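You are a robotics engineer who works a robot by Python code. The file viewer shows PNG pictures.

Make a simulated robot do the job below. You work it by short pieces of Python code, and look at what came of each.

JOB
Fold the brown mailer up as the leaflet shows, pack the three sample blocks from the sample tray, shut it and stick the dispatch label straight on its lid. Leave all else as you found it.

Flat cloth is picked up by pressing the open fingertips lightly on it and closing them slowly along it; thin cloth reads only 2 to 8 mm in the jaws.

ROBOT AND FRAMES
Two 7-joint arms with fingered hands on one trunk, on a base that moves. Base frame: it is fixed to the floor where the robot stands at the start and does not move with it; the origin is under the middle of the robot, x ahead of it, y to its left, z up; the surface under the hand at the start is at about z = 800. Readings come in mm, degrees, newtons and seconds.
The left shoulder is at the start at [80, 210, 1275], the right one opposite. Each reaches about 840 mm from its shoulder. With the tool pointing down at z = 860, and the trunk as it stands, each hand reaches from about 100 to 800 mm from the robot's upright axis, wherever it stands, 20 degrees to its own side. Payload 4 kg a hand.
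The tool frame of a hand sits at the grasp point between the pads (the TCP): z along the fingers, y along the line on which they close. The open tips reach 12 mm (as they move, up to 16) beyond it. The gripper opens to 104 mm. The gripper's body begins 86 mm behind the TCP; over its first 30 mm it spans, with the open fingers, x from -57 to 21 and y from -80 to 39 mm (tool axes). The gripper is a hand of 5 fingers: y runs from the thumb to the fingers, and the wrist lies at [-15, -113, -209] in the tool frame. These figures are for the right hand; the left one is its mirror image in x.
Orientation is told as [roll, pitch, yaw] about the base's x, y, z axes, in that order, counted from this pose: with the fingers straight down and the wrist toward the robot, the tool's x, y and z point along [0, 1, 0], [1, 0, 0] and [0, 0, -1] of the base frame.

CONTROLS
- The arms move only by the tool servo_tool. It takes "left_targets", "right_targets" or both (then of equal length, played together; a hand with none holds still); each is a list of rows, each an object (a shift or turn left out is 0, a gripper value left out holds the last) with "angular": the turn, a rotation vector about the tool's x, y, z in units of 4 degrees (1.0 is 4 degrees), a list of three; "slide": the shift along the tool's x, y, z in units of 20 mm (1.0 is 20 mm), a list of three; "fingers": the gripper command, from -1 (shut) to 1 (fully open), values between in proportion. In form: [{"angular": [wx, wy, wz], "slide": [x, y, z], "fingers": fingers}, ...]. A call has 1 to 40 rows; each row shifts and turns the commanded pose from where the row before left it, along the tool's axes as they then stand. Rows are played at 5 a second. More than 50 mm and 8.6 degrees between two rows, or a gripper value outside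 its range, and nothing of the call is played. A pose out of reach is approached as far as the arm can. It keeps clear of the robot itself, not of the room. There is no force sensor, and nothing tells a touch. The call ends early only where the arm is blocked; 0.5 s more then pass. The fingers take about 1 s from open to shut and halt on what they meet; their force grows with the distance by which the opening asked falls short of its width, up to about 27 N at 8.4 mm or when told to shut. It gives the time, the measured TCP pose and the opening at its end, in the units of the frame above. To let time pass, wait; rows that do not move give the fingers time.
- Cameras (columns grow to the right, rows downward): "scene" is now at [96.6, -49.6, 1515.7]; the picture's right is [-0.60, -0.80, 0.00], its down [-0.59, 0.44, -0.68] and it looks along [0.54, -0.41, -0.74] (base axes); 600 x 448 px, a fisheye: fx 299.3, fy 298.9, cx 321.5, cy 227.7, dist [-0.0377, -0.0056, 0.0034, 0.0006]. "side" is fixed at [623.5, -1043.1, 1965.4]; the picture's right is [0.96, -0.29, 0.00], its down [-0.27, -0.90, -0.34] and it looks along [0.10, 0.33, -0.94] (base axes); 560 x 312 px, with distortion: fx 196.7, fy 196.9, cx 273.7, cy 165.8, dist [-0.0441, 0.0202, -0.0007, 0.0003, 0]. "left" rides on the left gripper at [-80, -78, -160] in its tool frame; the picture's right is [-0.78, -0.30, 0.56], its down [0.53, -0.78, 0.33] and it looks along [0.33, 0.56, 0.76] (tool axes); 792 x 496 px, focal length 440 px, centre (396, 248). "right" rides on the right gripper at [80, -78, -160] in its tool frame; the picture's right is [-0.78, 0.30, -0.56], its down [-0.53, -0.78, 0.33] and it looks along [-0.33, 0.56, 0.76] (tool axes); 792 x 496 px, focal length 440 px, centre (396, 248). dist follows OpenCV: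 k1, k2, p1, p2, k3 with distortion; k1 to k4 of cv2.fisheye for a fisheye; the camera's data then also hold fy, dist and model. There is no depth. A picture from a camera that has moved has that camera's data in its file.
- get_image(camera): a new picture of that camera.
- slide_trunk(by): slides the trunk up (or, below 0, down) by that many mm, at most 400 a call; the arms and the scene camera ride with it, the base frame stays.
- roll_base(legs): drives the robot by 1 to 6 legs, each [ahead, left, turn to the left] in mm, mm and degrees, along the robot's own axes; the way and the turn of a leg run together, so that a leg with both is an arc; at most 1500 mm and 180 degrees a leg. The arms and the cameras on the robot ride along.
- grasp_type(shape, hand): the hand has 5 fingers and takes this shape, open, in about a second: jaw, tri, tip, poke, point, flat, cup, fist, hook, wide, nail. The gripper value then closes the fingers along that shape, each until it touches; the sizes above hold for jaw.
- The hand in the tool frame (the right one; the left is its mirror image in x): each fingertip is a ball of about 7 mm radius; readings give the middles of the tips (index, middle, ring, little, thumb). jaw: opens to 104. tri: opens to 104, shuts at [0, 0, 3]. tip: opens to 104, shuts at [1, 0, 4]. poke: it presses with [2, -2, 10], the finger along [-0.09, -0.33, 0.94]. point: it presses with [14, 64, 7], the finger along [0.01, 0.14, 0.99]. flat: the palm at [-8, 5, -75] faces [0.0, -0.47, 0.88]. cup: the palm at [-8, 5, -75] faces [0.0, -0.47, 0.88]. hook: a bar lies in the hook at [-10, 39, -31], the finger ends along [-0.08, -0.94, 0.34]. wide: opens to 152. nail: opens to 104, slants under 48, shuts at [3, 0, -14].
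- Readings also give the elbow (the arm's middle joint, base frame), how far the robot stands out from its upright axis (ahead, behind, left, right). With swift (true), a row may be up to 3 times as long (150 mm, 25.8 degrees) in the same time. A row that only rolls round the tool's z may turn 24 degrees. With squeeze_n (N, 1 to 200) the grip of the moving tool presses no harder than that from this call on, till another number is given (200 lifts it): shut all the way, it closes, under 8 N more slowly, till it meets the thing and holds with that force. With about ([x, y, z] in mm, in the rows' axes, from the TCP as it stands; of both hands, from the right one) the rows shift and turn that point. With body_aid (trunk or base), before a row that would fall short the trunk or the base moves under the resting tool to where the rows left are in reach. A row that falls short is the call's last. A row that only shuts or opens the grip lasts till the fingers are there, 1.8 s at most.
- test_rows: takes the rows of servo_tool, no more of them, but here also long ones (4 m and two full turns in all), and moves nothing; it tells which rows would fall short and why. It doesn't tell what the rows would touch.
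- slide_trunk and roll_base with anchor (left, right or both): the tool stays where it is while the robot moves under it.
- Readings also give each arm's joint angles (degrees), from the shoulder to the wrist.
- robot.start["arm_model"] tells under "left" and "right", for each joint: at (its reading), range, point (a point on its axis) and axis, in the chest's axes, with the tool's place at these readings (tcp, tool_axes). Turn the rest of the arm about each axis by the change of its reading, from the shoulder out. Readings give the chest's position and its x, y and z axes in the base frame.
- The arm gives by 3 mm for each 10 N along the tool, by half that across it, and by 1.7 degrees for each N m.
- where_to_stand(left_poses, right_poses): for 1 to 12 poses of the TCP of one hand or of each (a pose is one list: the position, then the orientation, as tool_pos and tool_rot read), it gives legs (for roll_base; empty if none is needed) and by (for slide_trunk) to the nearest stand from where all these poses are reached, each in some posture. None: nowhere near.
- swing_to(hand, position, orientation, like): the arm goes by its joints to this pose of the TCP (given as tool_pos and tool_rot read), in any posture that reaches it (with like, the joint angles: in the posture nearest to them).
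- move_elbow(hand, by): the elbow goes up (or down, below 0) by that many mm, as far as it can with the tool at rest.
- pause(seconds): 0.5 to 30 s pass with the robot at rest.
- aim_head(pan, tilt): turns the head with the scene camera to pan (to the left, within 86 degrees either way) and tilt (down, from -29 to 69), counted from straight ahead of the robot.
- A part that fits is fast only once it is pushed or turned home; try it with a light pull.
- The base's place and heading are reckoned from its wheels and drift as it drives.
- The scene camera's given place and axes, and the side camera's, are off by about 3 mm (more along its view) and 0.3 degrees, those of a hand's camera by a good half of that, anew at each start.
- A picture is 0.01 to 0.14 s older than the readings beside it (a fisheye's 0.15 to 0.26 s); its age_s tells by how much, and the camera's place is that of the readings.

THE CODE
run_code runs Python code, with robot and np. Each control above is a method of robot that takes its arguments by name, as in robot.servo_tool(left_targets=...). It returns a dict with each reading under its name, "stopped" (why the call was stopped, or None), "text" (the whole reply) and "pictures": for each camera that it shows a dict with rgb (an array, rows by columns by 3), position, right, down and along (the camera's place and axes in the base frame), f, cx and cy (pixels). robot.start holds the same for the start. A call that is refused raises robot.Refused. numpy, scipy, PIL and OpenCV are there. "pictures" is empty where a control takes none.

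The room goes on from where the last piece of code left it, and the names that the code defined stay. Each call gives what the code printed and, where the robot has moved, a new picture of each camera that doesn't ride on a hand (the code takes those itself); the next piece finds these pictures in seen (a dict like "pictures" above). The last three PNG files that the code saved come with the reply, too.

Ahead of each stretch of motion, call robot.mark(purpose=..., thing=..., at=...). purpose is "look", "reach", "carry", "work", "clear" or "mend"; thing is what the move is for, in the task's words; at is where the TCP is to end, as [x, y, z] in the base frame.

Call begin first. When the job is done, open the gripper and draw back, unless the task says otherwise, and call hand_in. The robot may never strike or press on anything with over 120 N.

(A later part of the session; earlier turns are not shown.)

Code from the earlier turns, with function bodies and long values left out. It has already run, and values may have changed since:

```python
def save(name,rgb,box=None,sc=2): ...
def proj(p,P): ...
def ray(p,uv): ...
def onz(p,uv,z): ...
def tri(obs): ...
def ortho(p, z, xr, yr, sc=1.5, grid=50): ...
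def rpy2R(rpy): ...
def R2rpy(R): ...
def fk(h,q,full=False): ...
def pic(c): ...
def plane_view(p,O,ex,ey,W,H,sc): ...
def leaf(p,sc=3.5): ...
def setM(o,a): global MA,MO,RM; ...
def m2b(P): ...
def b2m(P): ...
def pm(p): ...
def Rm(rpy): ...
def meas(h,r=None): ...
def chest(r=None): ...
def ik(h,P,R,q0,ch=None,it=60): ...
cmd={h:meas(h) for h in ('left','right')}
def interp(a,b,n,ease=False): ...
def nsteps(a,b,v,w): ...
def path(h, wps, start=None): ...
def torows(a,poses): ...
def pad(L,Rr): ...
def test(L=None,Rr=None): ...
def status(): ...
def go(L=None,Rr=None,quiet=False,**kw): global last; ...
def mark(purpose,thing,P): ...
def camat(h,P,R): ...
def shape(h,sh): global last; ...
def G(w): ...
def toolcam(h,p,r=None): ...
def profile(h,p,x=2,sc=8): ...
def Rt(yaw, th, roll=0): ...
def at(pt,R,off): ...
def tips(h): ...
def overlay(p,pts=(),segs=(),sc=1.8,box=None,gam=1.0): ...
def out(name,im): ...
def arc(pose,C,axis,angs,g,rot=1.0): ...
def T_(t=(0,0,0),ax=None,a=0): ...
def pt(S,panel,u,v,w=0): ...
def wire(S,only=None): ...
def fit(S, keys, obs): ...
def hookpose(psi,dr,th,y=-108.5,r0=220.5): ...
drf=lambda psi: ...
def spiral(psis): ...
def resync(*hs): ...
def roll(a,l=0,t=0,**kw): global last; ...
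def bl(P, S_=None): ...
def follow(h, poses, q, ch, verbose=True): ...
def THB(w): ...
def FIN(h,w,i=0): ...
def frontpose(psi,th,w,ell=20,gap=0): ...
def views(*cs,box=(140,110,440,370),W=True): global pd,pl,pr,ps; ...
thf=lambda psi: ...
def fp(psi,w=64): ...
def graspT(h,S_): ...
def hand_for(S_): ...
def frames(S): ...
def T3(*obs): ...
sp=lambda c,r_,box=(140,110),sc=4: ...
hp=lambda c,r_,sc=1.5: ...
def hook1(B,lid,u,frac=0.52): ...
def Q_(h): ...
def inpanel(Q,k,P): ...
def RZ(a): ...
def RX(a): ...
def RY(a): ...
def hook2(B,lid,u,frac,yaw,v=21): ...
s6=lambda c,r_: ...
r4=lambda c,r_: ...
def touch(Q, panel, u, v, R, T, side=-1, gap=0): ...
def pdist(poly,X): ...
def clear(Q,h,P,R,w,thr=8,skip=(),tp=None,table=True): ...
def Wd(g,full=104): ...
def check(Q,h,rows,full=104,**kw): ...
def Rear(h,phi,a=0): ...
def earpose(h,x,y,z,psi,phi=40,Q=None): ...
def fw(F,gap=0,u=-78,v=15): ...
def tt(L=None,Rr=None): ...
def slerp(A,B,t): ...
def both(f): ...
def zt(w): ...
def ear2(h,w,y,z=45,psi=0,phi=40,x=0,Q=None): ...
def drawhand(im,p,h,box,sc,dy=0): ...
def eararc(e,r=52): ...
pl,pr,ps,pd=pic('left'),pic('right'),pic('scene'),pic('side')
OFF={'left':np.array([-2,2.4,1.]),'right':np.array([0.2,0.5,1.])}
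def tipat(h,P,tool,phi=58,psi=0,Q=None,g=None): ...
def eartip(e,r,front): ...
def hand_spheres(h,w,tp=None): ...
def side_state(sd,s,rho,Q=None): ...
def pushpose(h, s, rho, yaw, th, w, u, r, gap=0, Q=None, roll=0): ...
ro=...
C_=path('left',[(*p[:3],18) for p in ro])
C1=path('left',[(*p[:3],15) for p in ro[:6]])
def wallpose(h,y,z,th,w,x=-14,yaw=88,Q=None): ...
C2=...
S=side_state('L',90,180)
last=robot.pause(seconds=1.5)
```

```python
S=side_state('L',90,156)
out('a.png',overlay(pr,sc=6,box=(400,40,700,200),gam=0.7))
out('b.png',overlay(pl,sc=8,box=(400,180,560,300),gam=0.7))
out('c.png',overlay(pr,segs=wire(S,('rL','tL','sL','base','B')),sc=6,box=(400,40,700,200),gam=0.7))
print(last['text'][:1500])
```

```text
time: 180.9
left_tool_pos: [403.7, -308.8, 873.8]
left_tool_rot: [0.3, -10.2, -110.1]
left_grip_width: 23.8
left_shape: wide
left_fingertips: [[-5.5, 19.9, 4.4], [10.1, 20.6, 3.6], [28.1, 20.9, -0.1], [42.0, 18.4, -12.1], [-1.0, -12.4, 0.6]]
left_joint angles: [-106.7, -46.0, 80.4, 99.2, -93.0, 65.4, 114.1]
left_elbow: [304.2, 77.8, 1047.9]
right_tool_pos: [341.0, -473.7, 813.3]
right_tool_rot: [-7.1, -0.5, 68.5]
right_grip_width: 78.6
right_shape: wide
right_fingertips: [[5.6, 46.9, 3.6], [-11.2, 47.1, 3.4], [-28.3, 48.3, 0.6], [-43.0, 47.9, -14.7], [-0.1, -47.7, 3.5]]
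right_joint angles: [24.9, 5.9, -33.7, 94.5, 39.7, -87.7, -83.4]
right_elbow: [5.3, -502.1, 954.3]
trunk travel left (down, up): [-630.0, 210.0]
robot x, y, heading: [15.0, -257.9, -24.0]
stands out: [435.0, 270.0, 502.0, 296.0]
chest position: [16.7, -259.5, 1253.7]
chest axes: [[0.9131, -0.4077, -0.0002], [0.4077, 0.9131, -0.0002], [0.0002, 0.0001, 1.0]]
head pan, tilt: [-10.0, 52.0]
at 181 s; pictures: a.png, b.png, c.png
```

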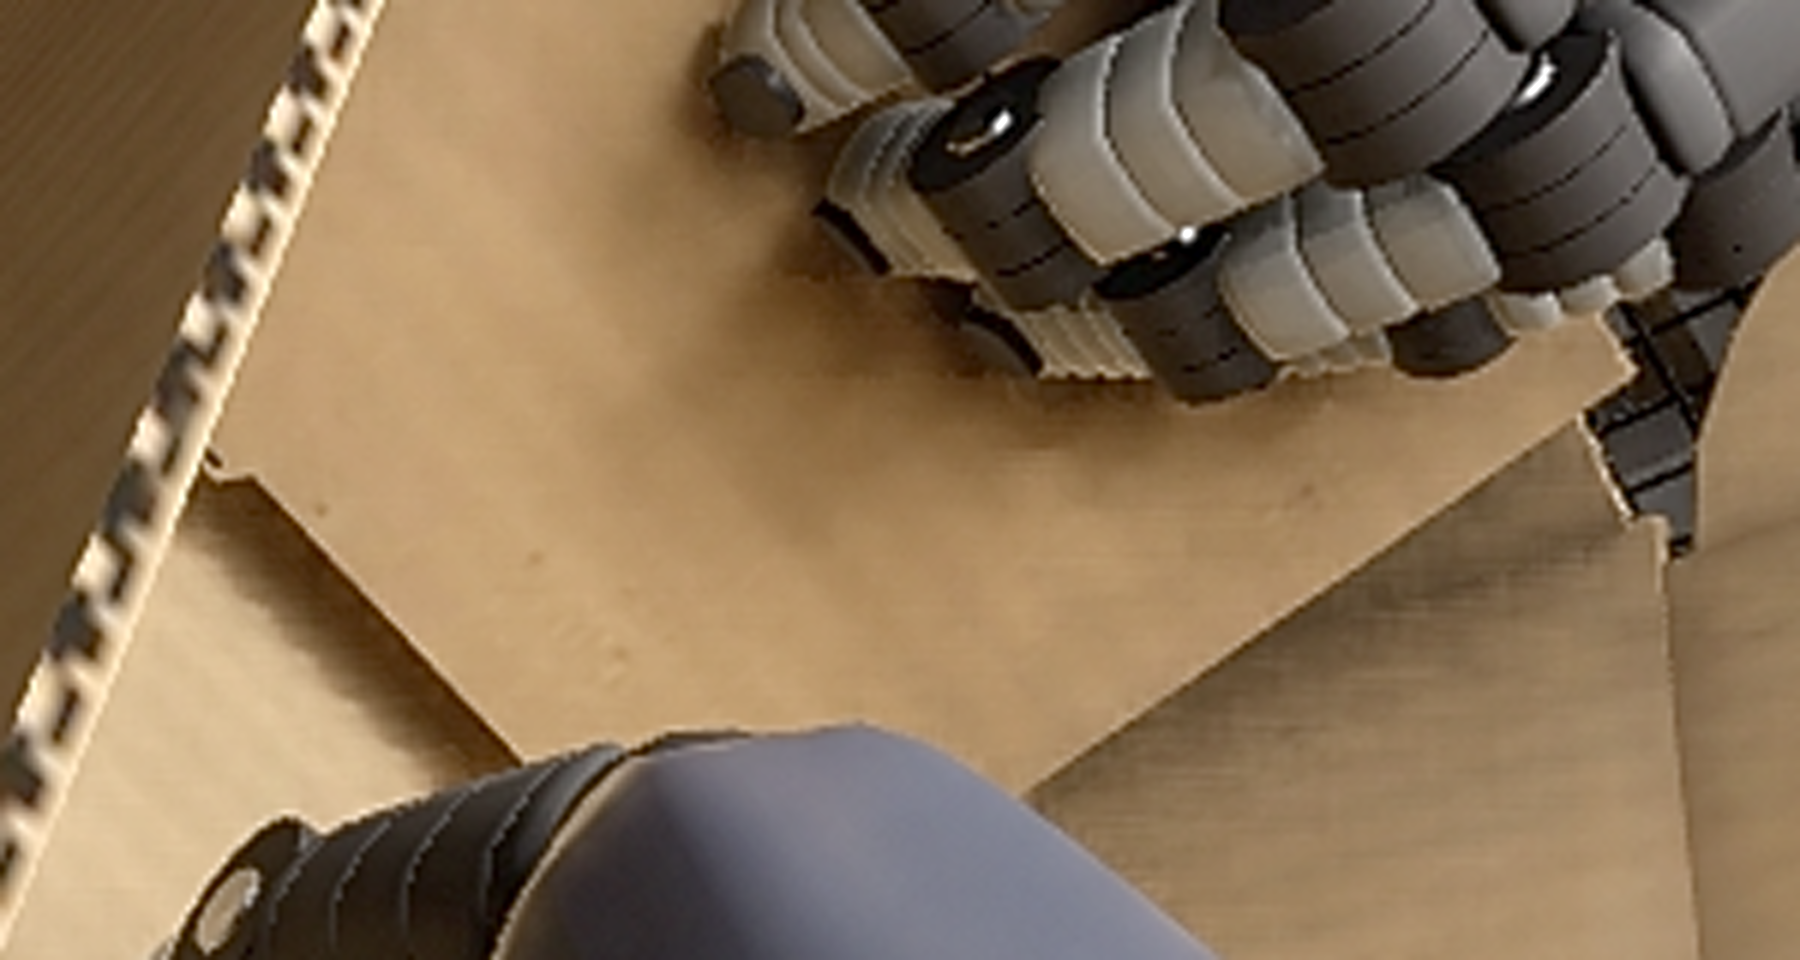

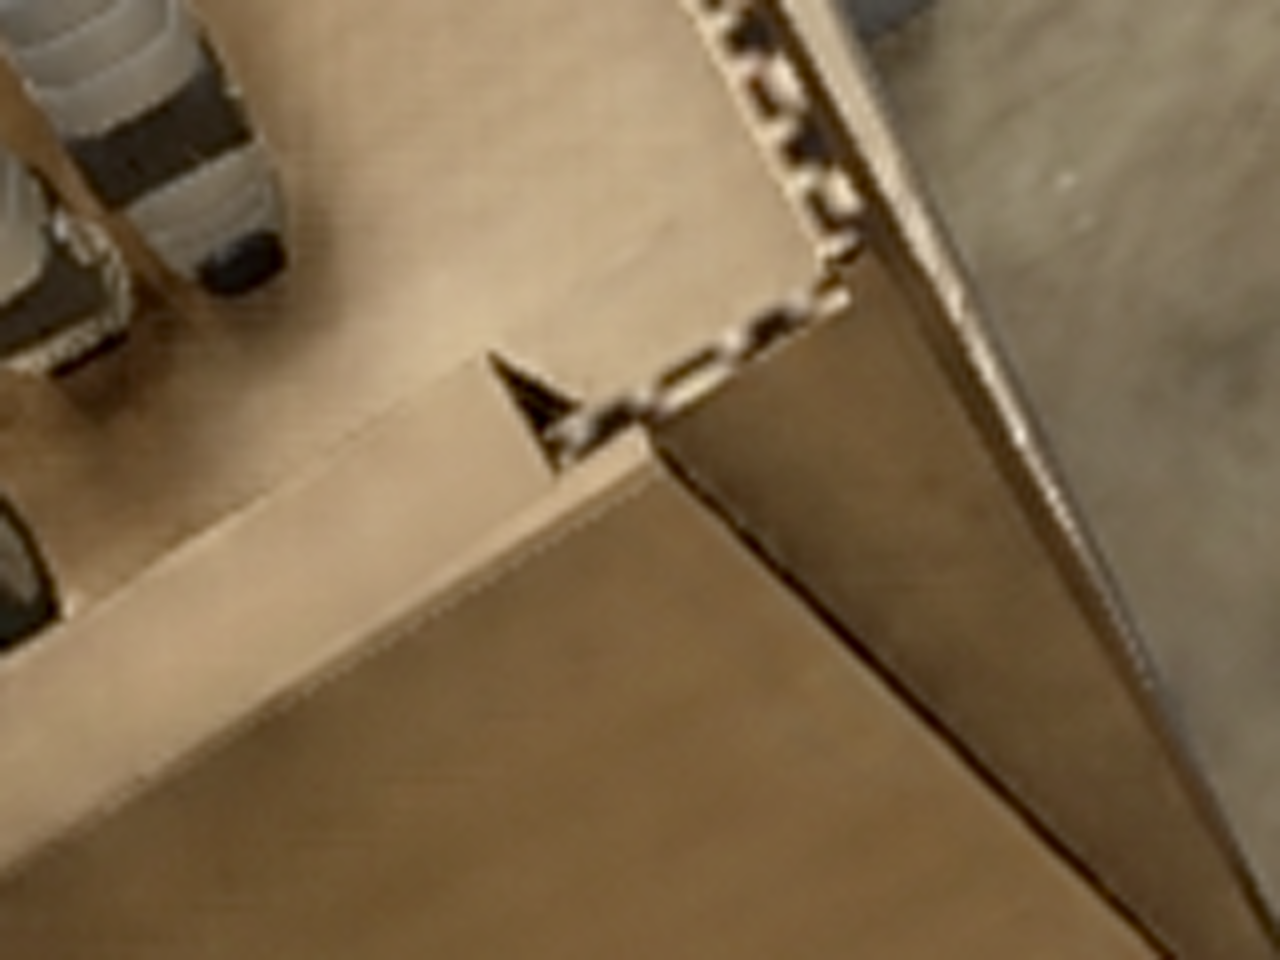

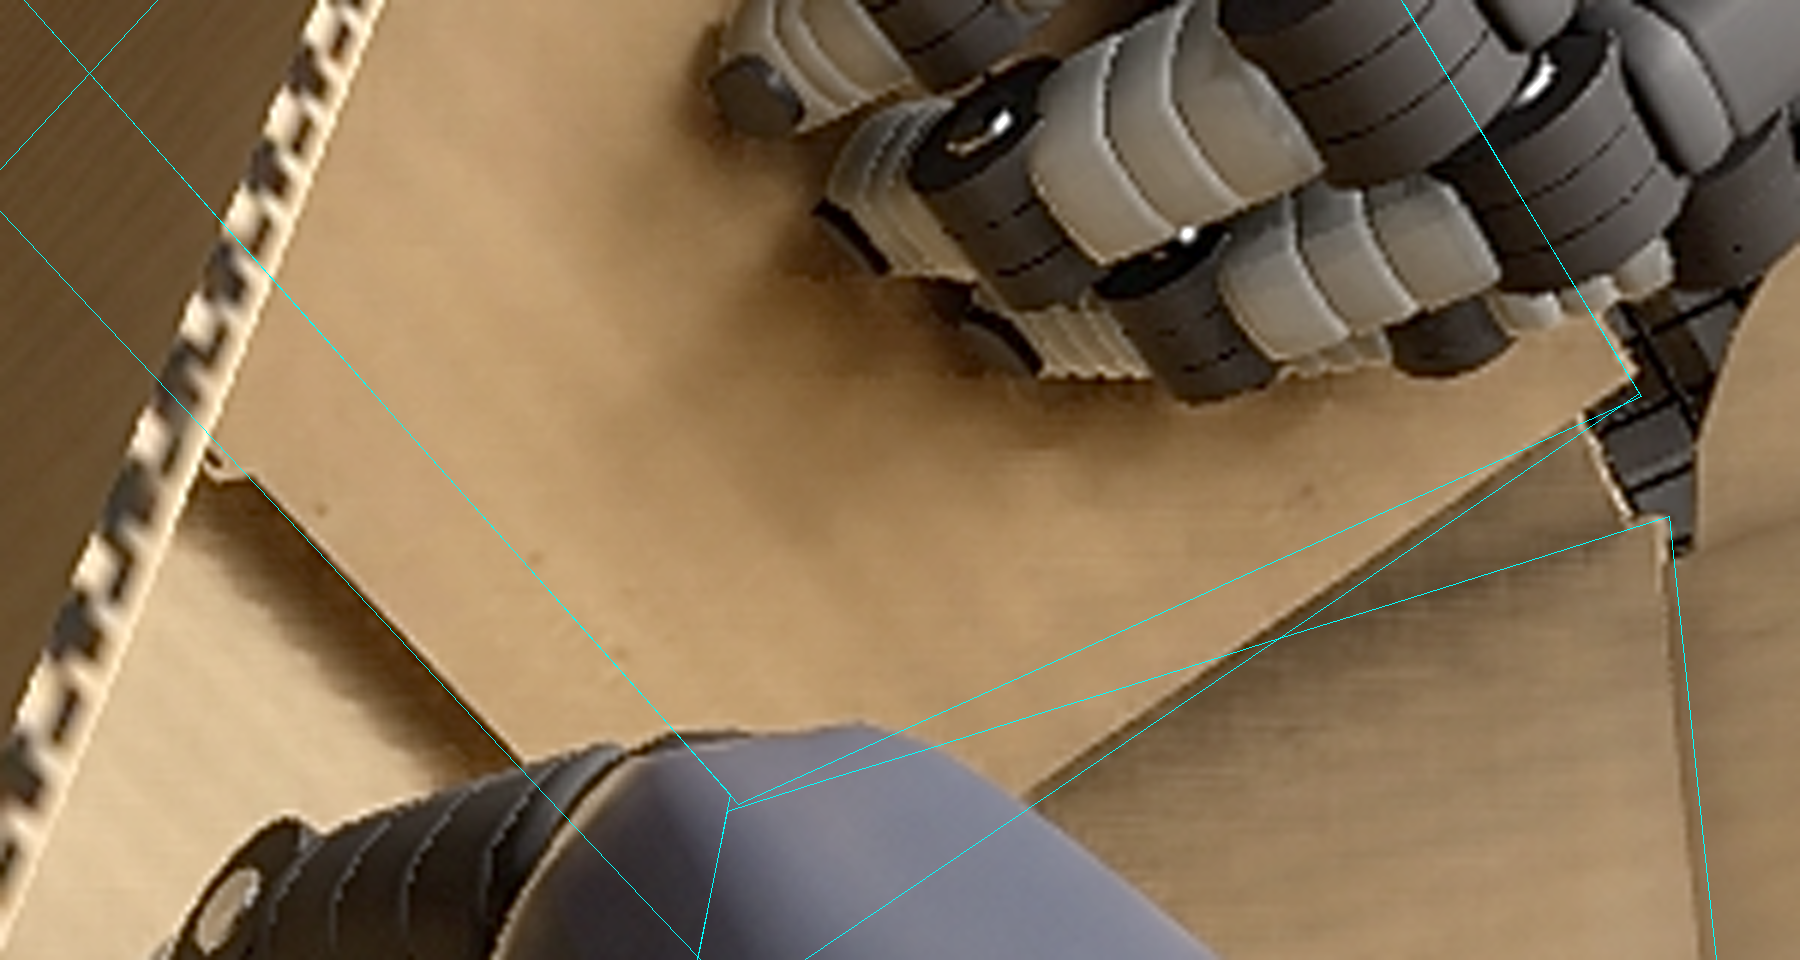

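```python
C3=[wallpose('left',y,z,10,0) for y,z in [(108,69),(110.5,68),(112.5,67),(112.5,67),(112.5,67),(112.5,67)]]
print(tt(C3))
go(C3); print(last['left_fingertips'],inpanel(S,'base',tips('left')).round())
S=side_state('L',90,175)
views('left','right','scene',box=(140,160,440,420),W=False)
```

```text
every row is in reach
left pos [-175.9  119.5  872.8] rpy [  0.3 -10.5 -85.8] err [-1.2 -3.8  4.8] [-0.5 -0.3 -0.5] w 22.4 wide q [-106  -46   80   99  -92   66  113]
right pos [-164.   -59.7  813.8] rpy [-7.2 -0.5 93.1] err [0.6 1.  5.8] [-0.5 -0.2  0.1] w 80.6 wide q [ 25   6 -34  94  40 -88 -83]
[[-5.5, 21.0, 3.4], [10.7, 21.0, 4.1], [26.9, 21.6, -0.8], [41.7, 19.0, -12.1], [-1.1, -10.7, 1.1]] [[-18.  85.  71.]
 [ -2.  85.  71.]
 [ 14.  86.  76.]
 [ 29.  91.  86.]
 [-15. 117.  68.]]
at 183 s; pictures: scene, side, a.png, b.png, c.png
```

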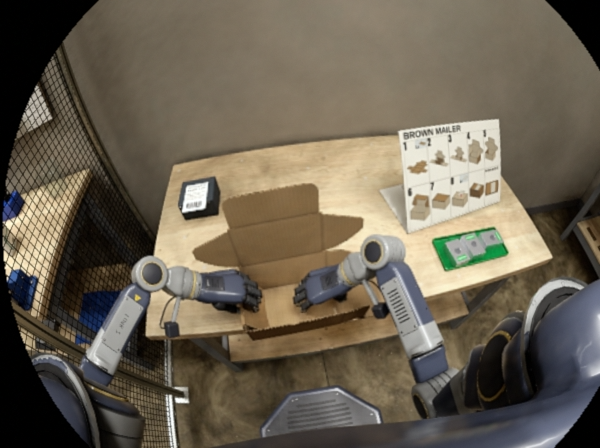

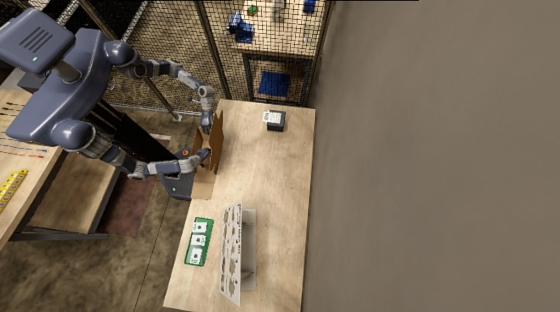

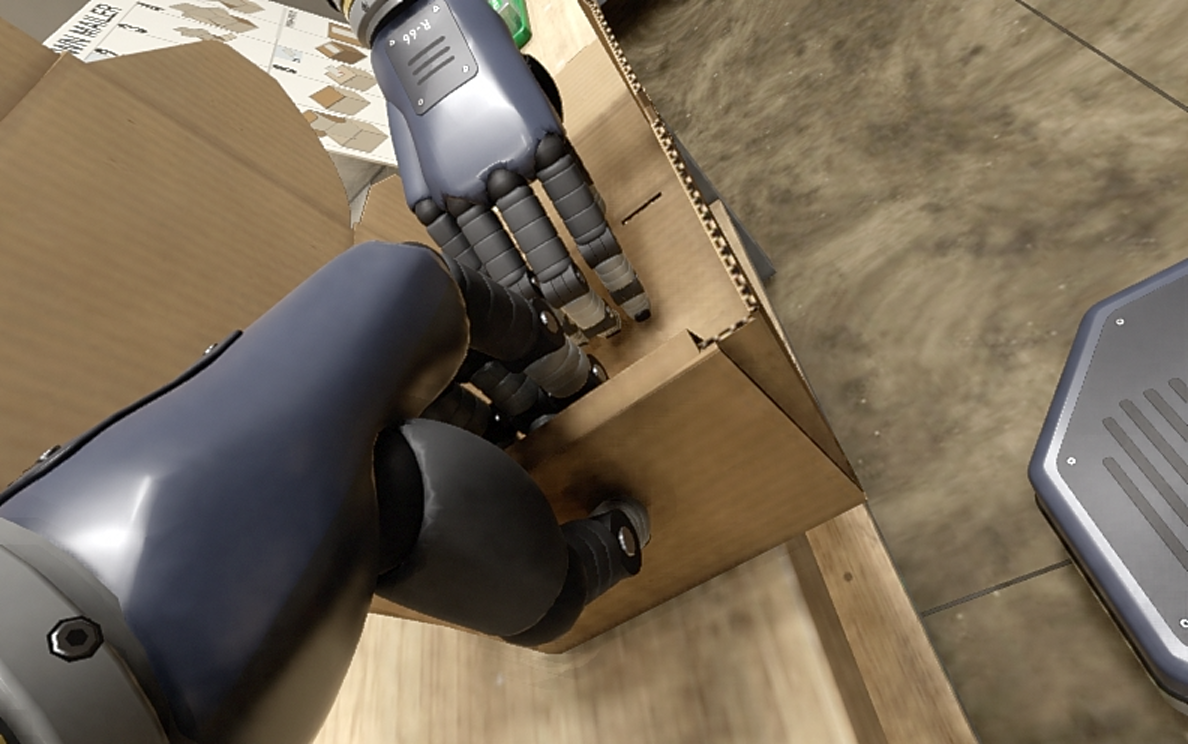

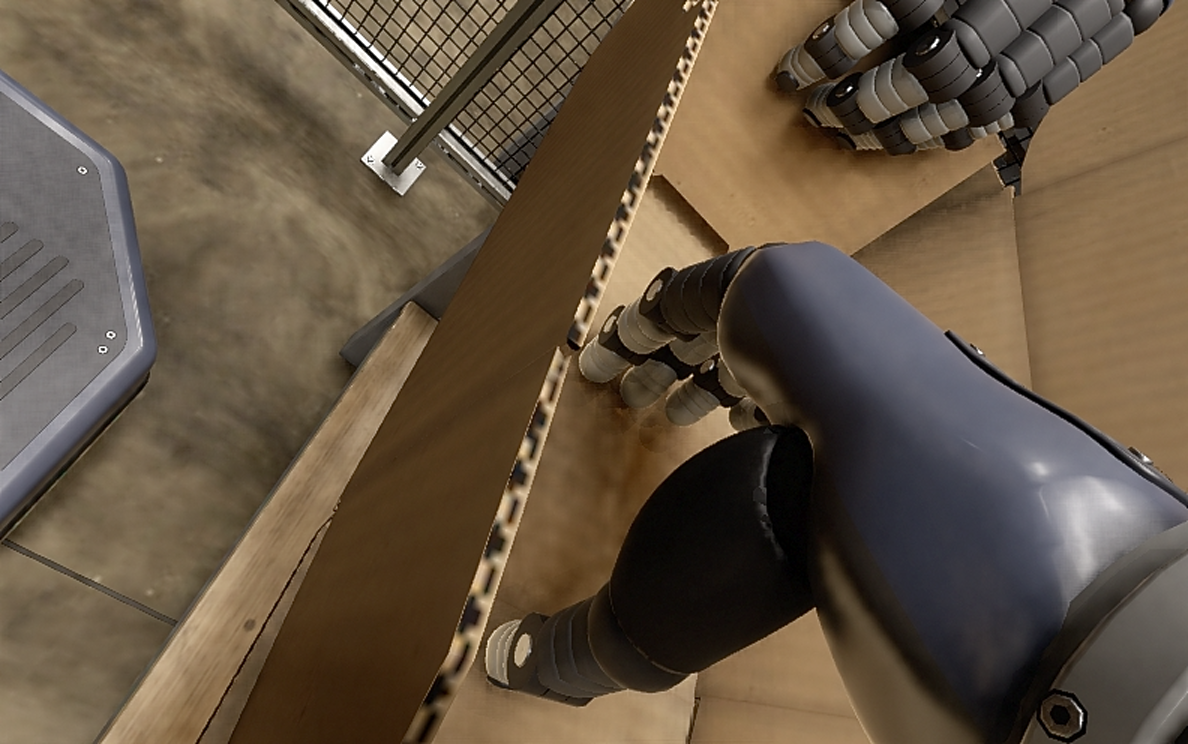

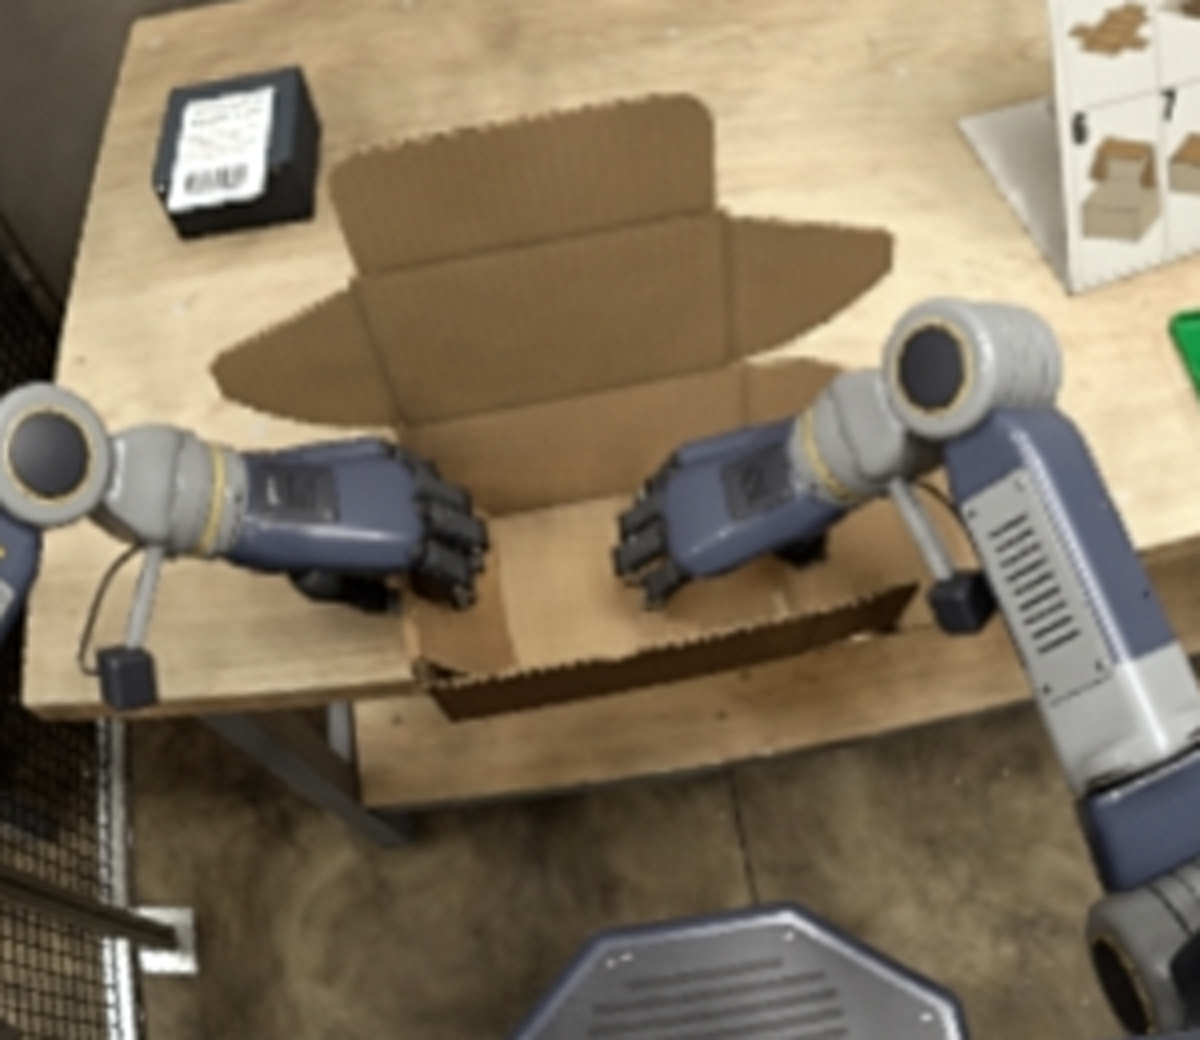

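```python
L=[wallpose('left',y,z,th,w) for y,z,th,w in [(106,71,10,24),(101,75,11,31),(96,78,12,36)]]
P,R=cmd['right']
pR,RRt=earpose('right',97,200,54,15)
Rr=path('right',[(P,R,None,20,3),(P+[0,0,18],R,None,18),(bl([-4,-200,34]),R,None,36),(bl([0,-232,42]),slerp(R,RRt,0.55),0.5,30),(pR,RRt,1,25)])
Q=side_state('L',89,133); Q.update(eFR=5,eBR=3)
check(Q,'right',Rr[4:],full=152,skip=('base','sR','tR','rR'),table=False); print(len(Rr),tt(L,Rr))
mark('mend','front and back walls of the mailer',pR)
go(L,Rr); print(last['left_fingertips'],inpanel(S,'base',tips('left')).round())
S=Q
views('left','right','scene',box=(140,160,440,420))
```

```text
21 every row is in reach
left pos [-175.7  109.4  879.8] rpy [  0.2 -11.9 -85.5] err [-1.8  2.6  0.8] [ 0.1 -0.2 -0.2] w 30.8 wide q [-106  -44   81  100  -93   66  114]
right pos [-129.7 -200.2  842.2] rpy [50.3  0.1 17.9] err [ 1.1 -0.5  0.3] [0.3 0.2 0.2] w 151.9 wide q [ 44  11 -12  77  61 -94 -31]
[[-7.0, 23.6, 3.5], [10.7, 24.2, 4.3], [26.7, 21.5, -0.3], [42.7, 20.8, -12.7], [0.6, -21.9, 2.2]] [[-20.  72.  79.]
 [ -2.  72.  79.]
 [ 14.  76.  83.]
 [ 29.  80.  95.]
 [-14. 117.  71.]]
at 188 s; pictures: scene, side, a.png, b.png, c.png
```

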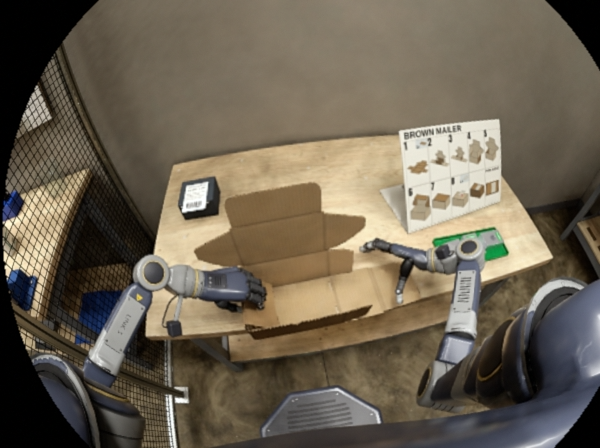

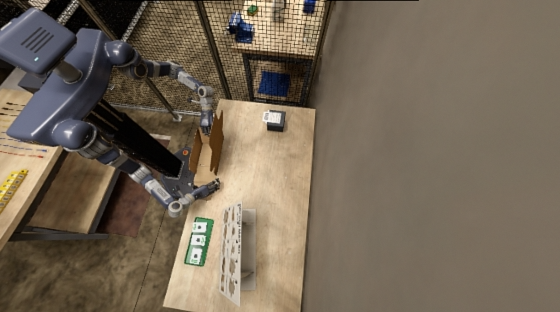

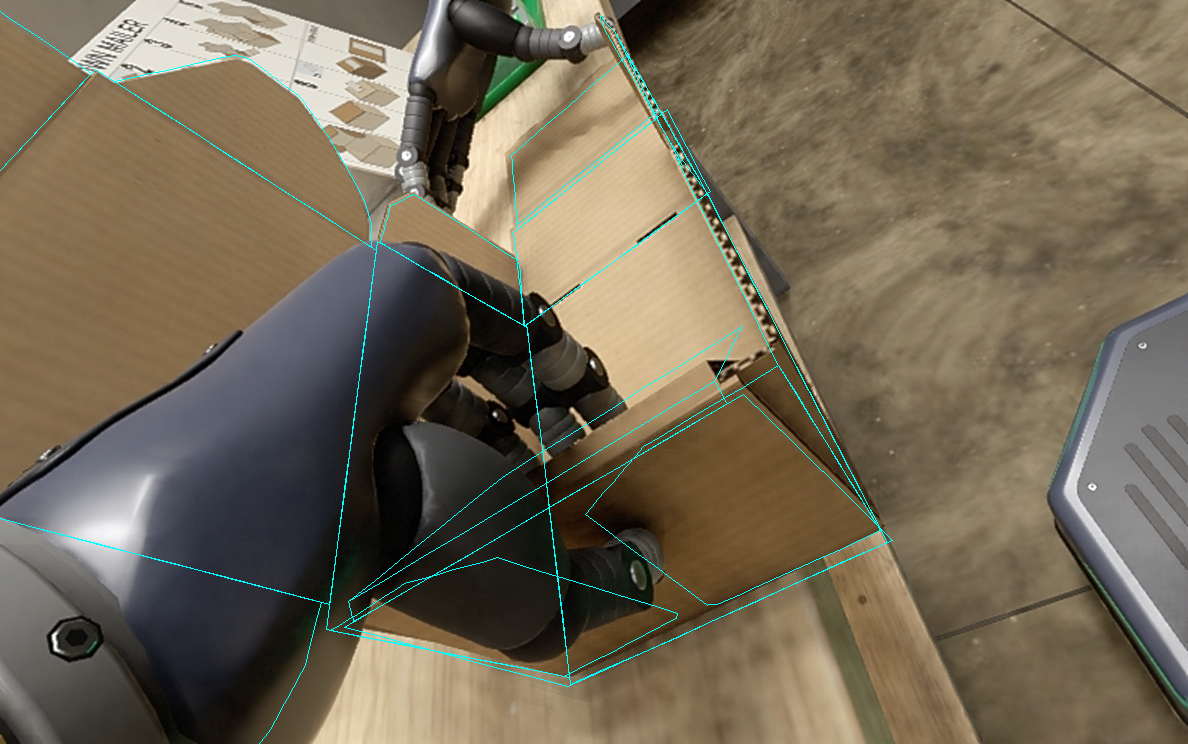

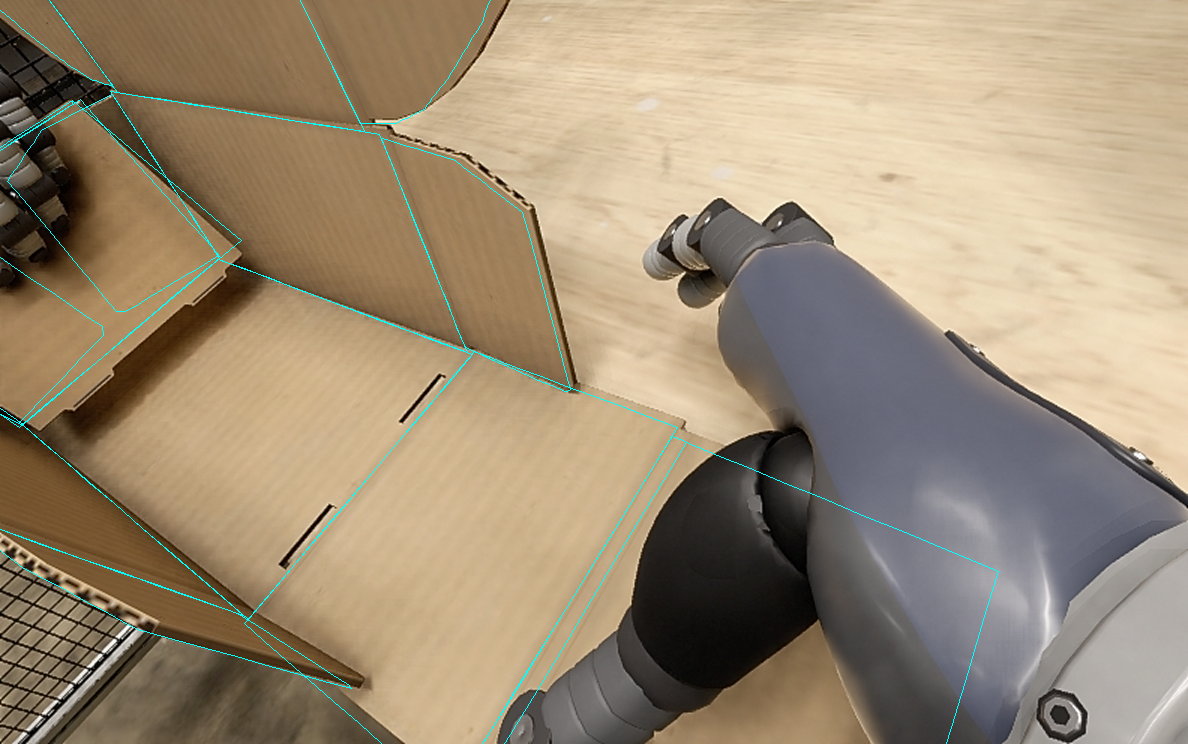

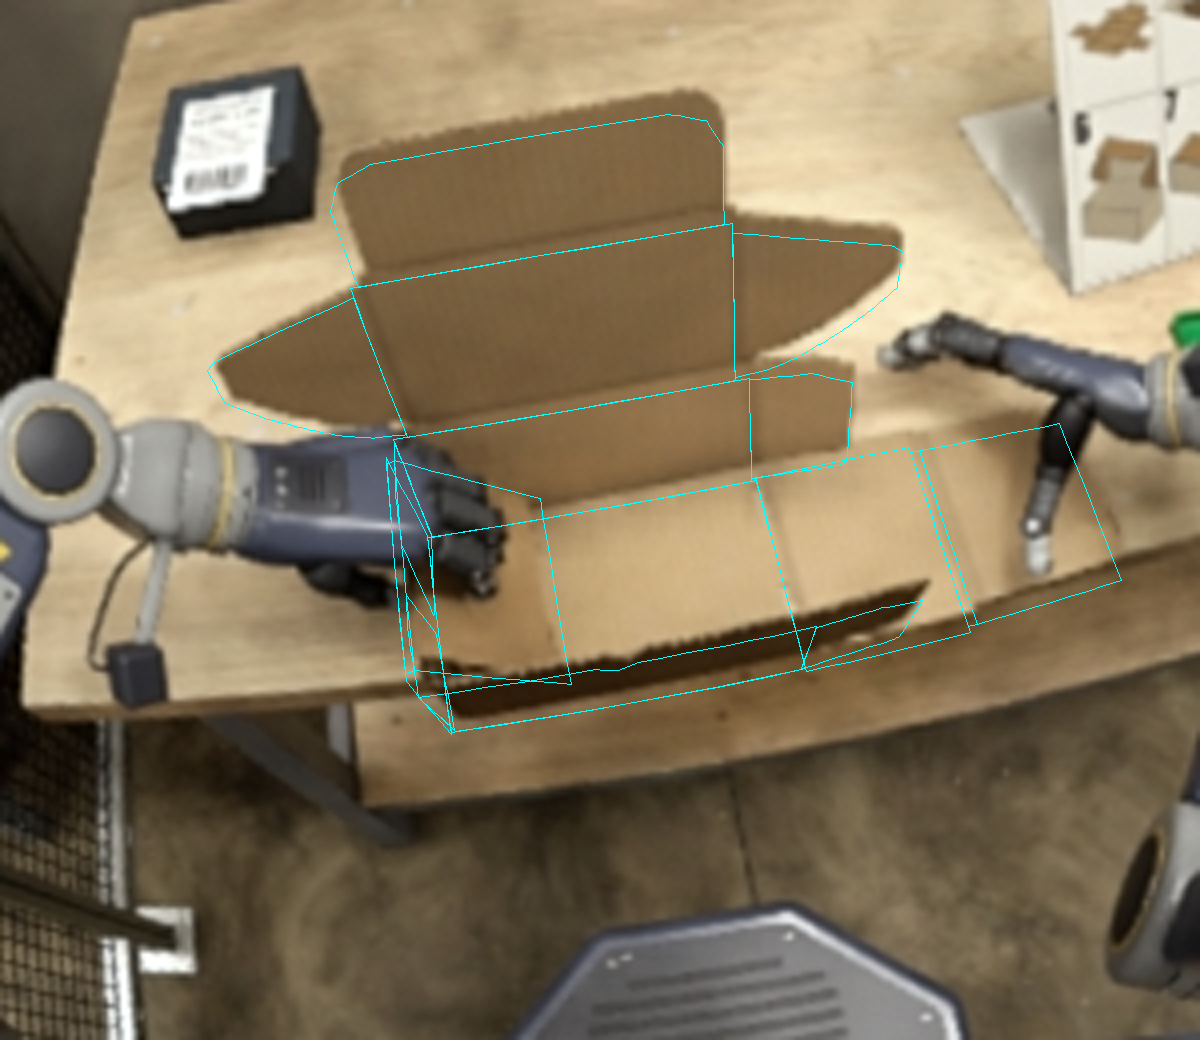

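```python
obs=[(pr,'eBR',(85,-62.5),hp(531,205)),(pr,'eBR',(98.5,-37),hp(466,153)),(pr,'eBR',(6,-62.5),hp(574,385)),(pr,'dR',(3,0),hp(372,121)),(pr,'eFR',(-85,-62.5),hp(155,626)),(pr,'eFR',(-6,-62.5),hp(362,682)),(pr,'sR',(68.3,-104),hp(685,421)),
 (pr,'base',(48,-102.2),hp(440,375)),(pr,'base',(22,-102.2),hp(404,422)),(pr,'base',(-22,-102.2),hp(332,506)),(pr,'base',(-48,-102.2),hp(283,567)),(pr,'rL',(61,101.5),hp(240,255)),(pr,'rL',(-61,101.5),hp(42,428)),
 (pl,'F',(-102.5,105),hp(776,346)),(pl,'sL',(-68.3,0),hp(882,529)),(pl,'sL',(-68.3,104),hp(738,378)),(pl,'eBR',(85,-62.5),hp(415,194))]
S=fit(S,['F','B','x','a','y','eBR','eFR','sL','rL'],obs)
def rt(x,y,z,psi,w=152,phi=40):
    R=Rear('right',phi,S['a']+psi); return at(bl([x,-y,z])-OFF['right'],R,[6,w/2+6.5,zt(w)+1]),R,w/152*2-1
seq=[(95,170,56,15),(94,147,56,15),(80,146,56,15),(66,146,56,14),(63,146,56,7),(63,146,56,0)]
for s_,e in zip(seq,(0,0,0,8,12,12)):
    p=rt(*s_); Q=dict(S,eBR=e+3,B=S['B'] if e==0 else 90)
    print(s_,clear(Q,'right',p[0],p[1],152,thr=12,skip=('base','sR','tR','rR'),table=False),inpanel(Q,'eFR',p[0]+p[1]@[0,-83,-15]).round())
```

```text
{'F': 83.2, 'B': 80.8, 'x': -156.0, 'a': 3.5, 'y': 11.6, 'eBR': 4.6, 'eFR': 5.2, 'sL': 89.3, 'rL': 78.5} res [ 0.   1.2 -1.   0.8  1.   1.1 -0.7 -2.4 -0.9 -0.4  1.8  0.7  0.4 -0.4
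  2.1  1.9  0.8  0.7  1.   1.8  1.9 -0.9  3.3  0.1  0.3  2.6  0.5  1.4
  3.9  0.9  0.5  1.7 -3.   0.9]
(95, 170, 56, 15) {} [[ -50. -113.   -2.]]
(94, 147, 56, 15) {'eBR': ('index', 6)} [[-50. -90.  -1.]]
(80, 146, 56, 15) {'eBR': ('index', -6)} [[-52. -88. -14.]]
(66, 146, 56, 14) {'eBR': ('index', 0)} [[-54. -84. -29.]]
(63, 146, 56, 7) {'eBR': ('index', -1), 'eFR': ('thumb', 11)} [[-55. -63. -34.]]
(63, 146, 56, 0) {'eBR': ('index', -3), 'eFR': ('thumb', -2)} [[-55. -43. -34.]]
at 188 s; pictures: none, as the robot has not moved
```

```python
Rr=path('right',[(*rt(*s_),sp_) for s_,sp_ in zip(seq,(25,25,14,14,14,14))])
cl=[rt(x,y,z,0,w) for x,y,z,w in [(64,145,55,143),(64,144,54,134),(64,143,53,125),(62,143,52,116),(60,143,51,107),(58,143,50,100)]]
cl=[(p,r_,100/152*2-1) for p,r_,g in cl]
print(len(Rr),tt(None,Rr+cl))
mark('mend','front and back walls of the mailer',cl[-1][0])
go(None,Rr+cl,quiet=True); print(last['time'],last['right_grip_width'],last['right_fingertips'])
if last['right_grip_width']>108:
    last=robot.pause(seconds=1.0); print(last['time'],last['right_grip_width'],last['right_fingertips'])
status(); print(inpanel(S,'base',tips('right')).round())
S.update(F=90,B=90,eFR=22,eBR=22)
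views('left','right','scene',box=(140,160,440,420))
```

```text
9 every row is in reach
191.4 99.2 [[5.1, 56.5, 1.0], [-11.3, 49.8, 4.6], [-26.6, 60.0, -1.1], [-41.0, 57.0, -19.1], [0.2, -45.0, 2.7]]
left pos [-176.1  109.5  879.7] rpy [  0.2 -11.9 -85.5] err [-2.2  2.7  0.7] [ 0.1 -0.2 -0.2] w 30.4 wide q [-106  -44   81  100  -93   66  114]
right pos [-146.  -137.6  849.9] rpy [50.1 -0.3  3.7] err [-0.4  0.9  0.9] [ 0.1 -0.3  0.2] w 99.2 wide q [ 41  -8 -13  96  57 -78 -22]
[[  57. -145.   51.]
 [  51. -153.   37.]
 [  61. -167.   29.]
 [  58. -190.   29.]
 [ -44. -147.   46.]]
at 192 s; pictures: scene, side, a.png, b.png, c.png
```

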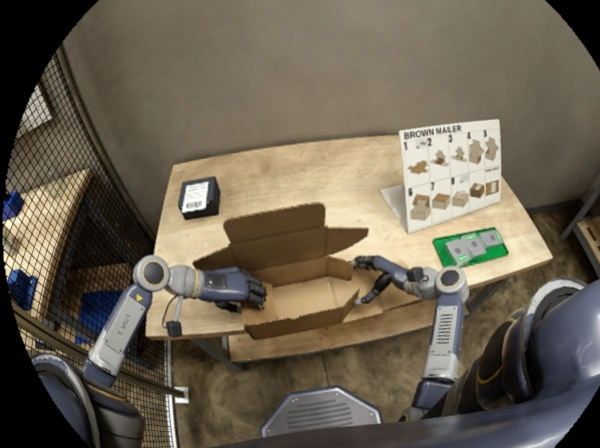

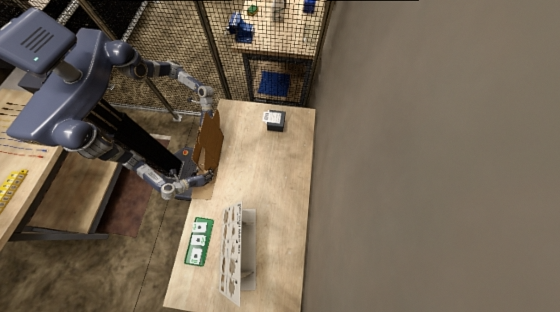

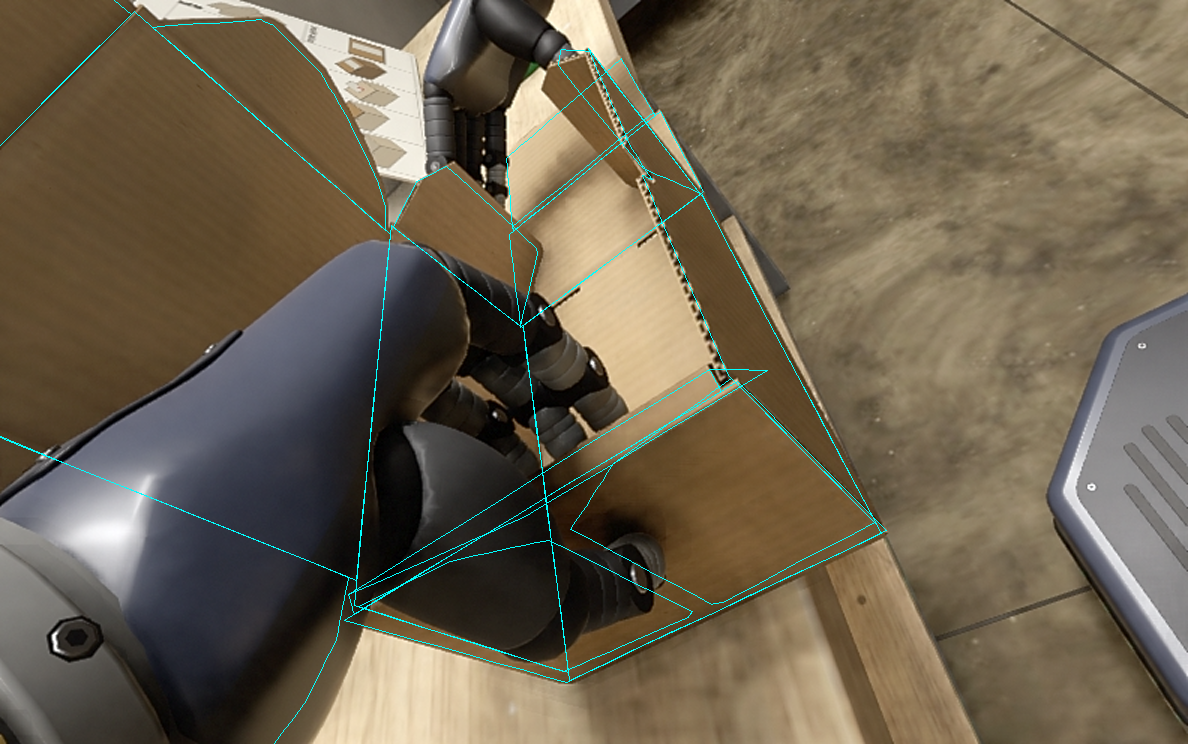

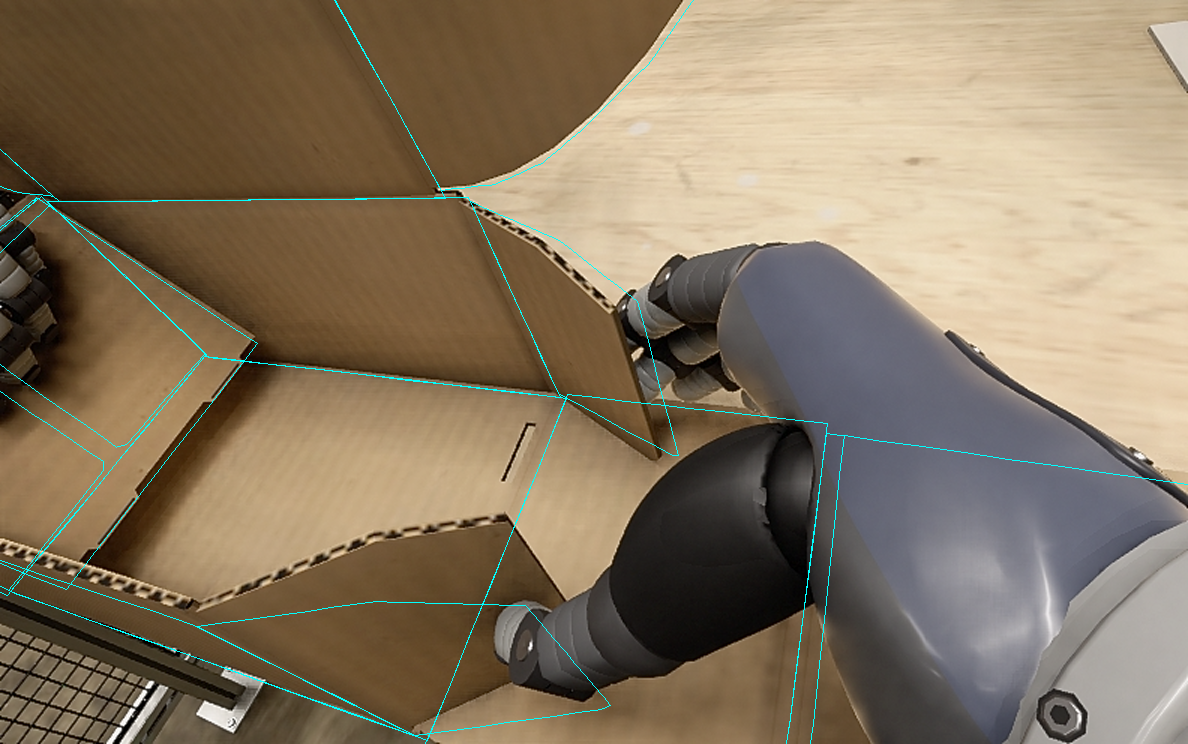

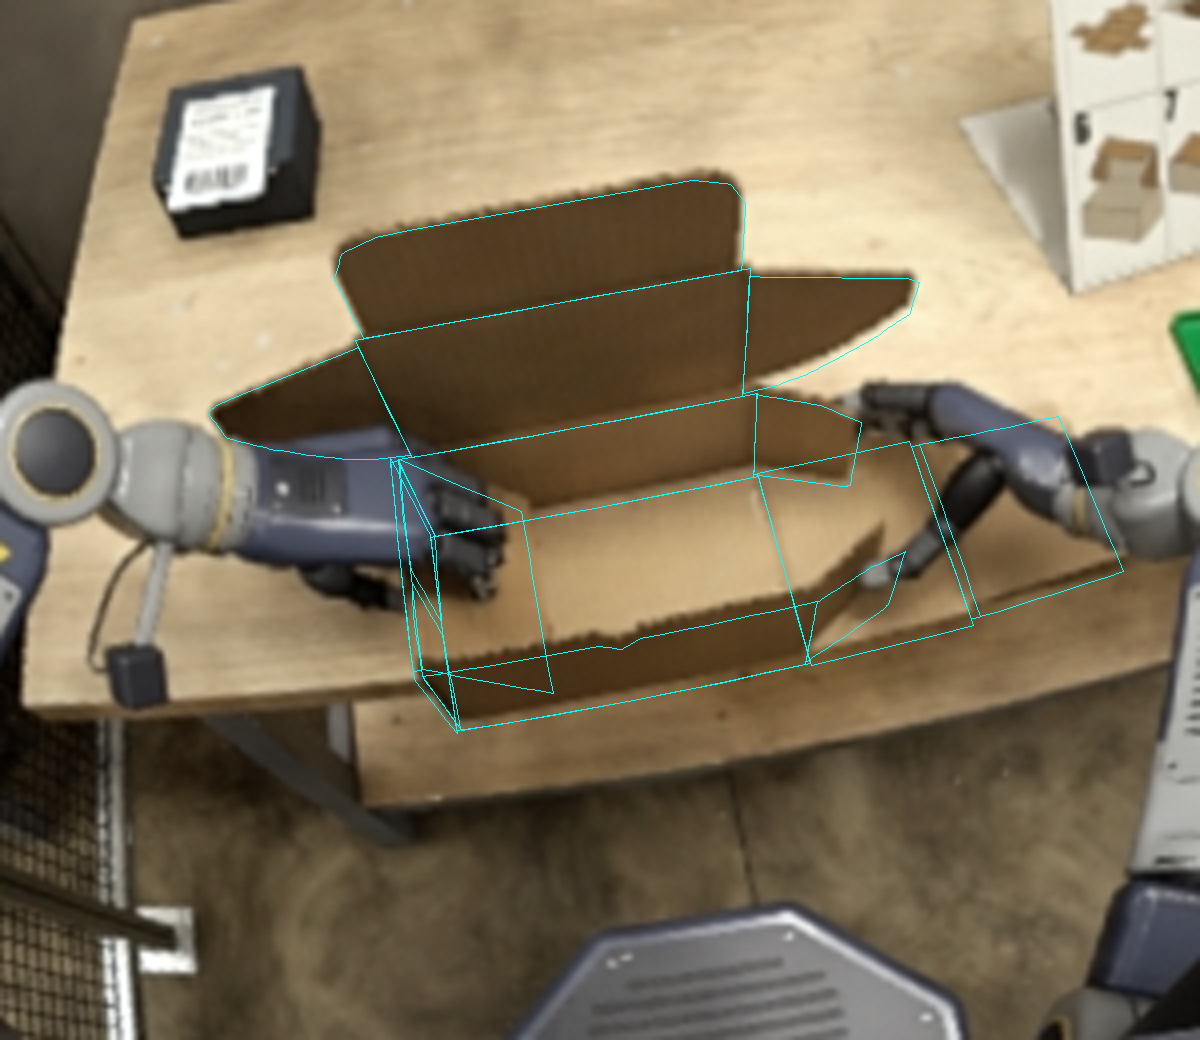

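```python
status()
print(S)
views('left','right','scene',box=(140,160,440,420))
```

```text
left pos [-176.1  109.5  879.7] rpy [  0.2 -11.9 -85.5] err [-2.2  2.7  0.7] [ 0.1 -0.2 -0.2] w 30.4 wide q [-106  -44   81  100  -93   66  114]
right pos [-146.  -137.6  849.9] rpy [50.1 -0.3  3.7] err [-0.4  0.9  0.9] [ 0.1 -0.3  0.2] w 99.2 wide q [ 41  -8 -13  96  57 -78 -22]
{'x': -155.99330462373695, 'y': 11.614887428960213, 'a': 3.4800715511147975, 'z': 802, 'F': 90, 'B': 90, 'lid': 3.9772268586290056, 'tuck': 2, 'dL': 0, 'dR': 0, 'eFL': 87.60188883188684, 'eFR': 22, 'eBL': 88.174252136454, 'eBR': 22, 'sL': 89.32092540513926, 'sR': 0, 'tL': 66.5, 'tR': 0, 'rL': 78.48633837436554, 'rR': 0, 'p': 0, 'q': 0}
at 192 s; pictures: a.png, b.png, c.png
```

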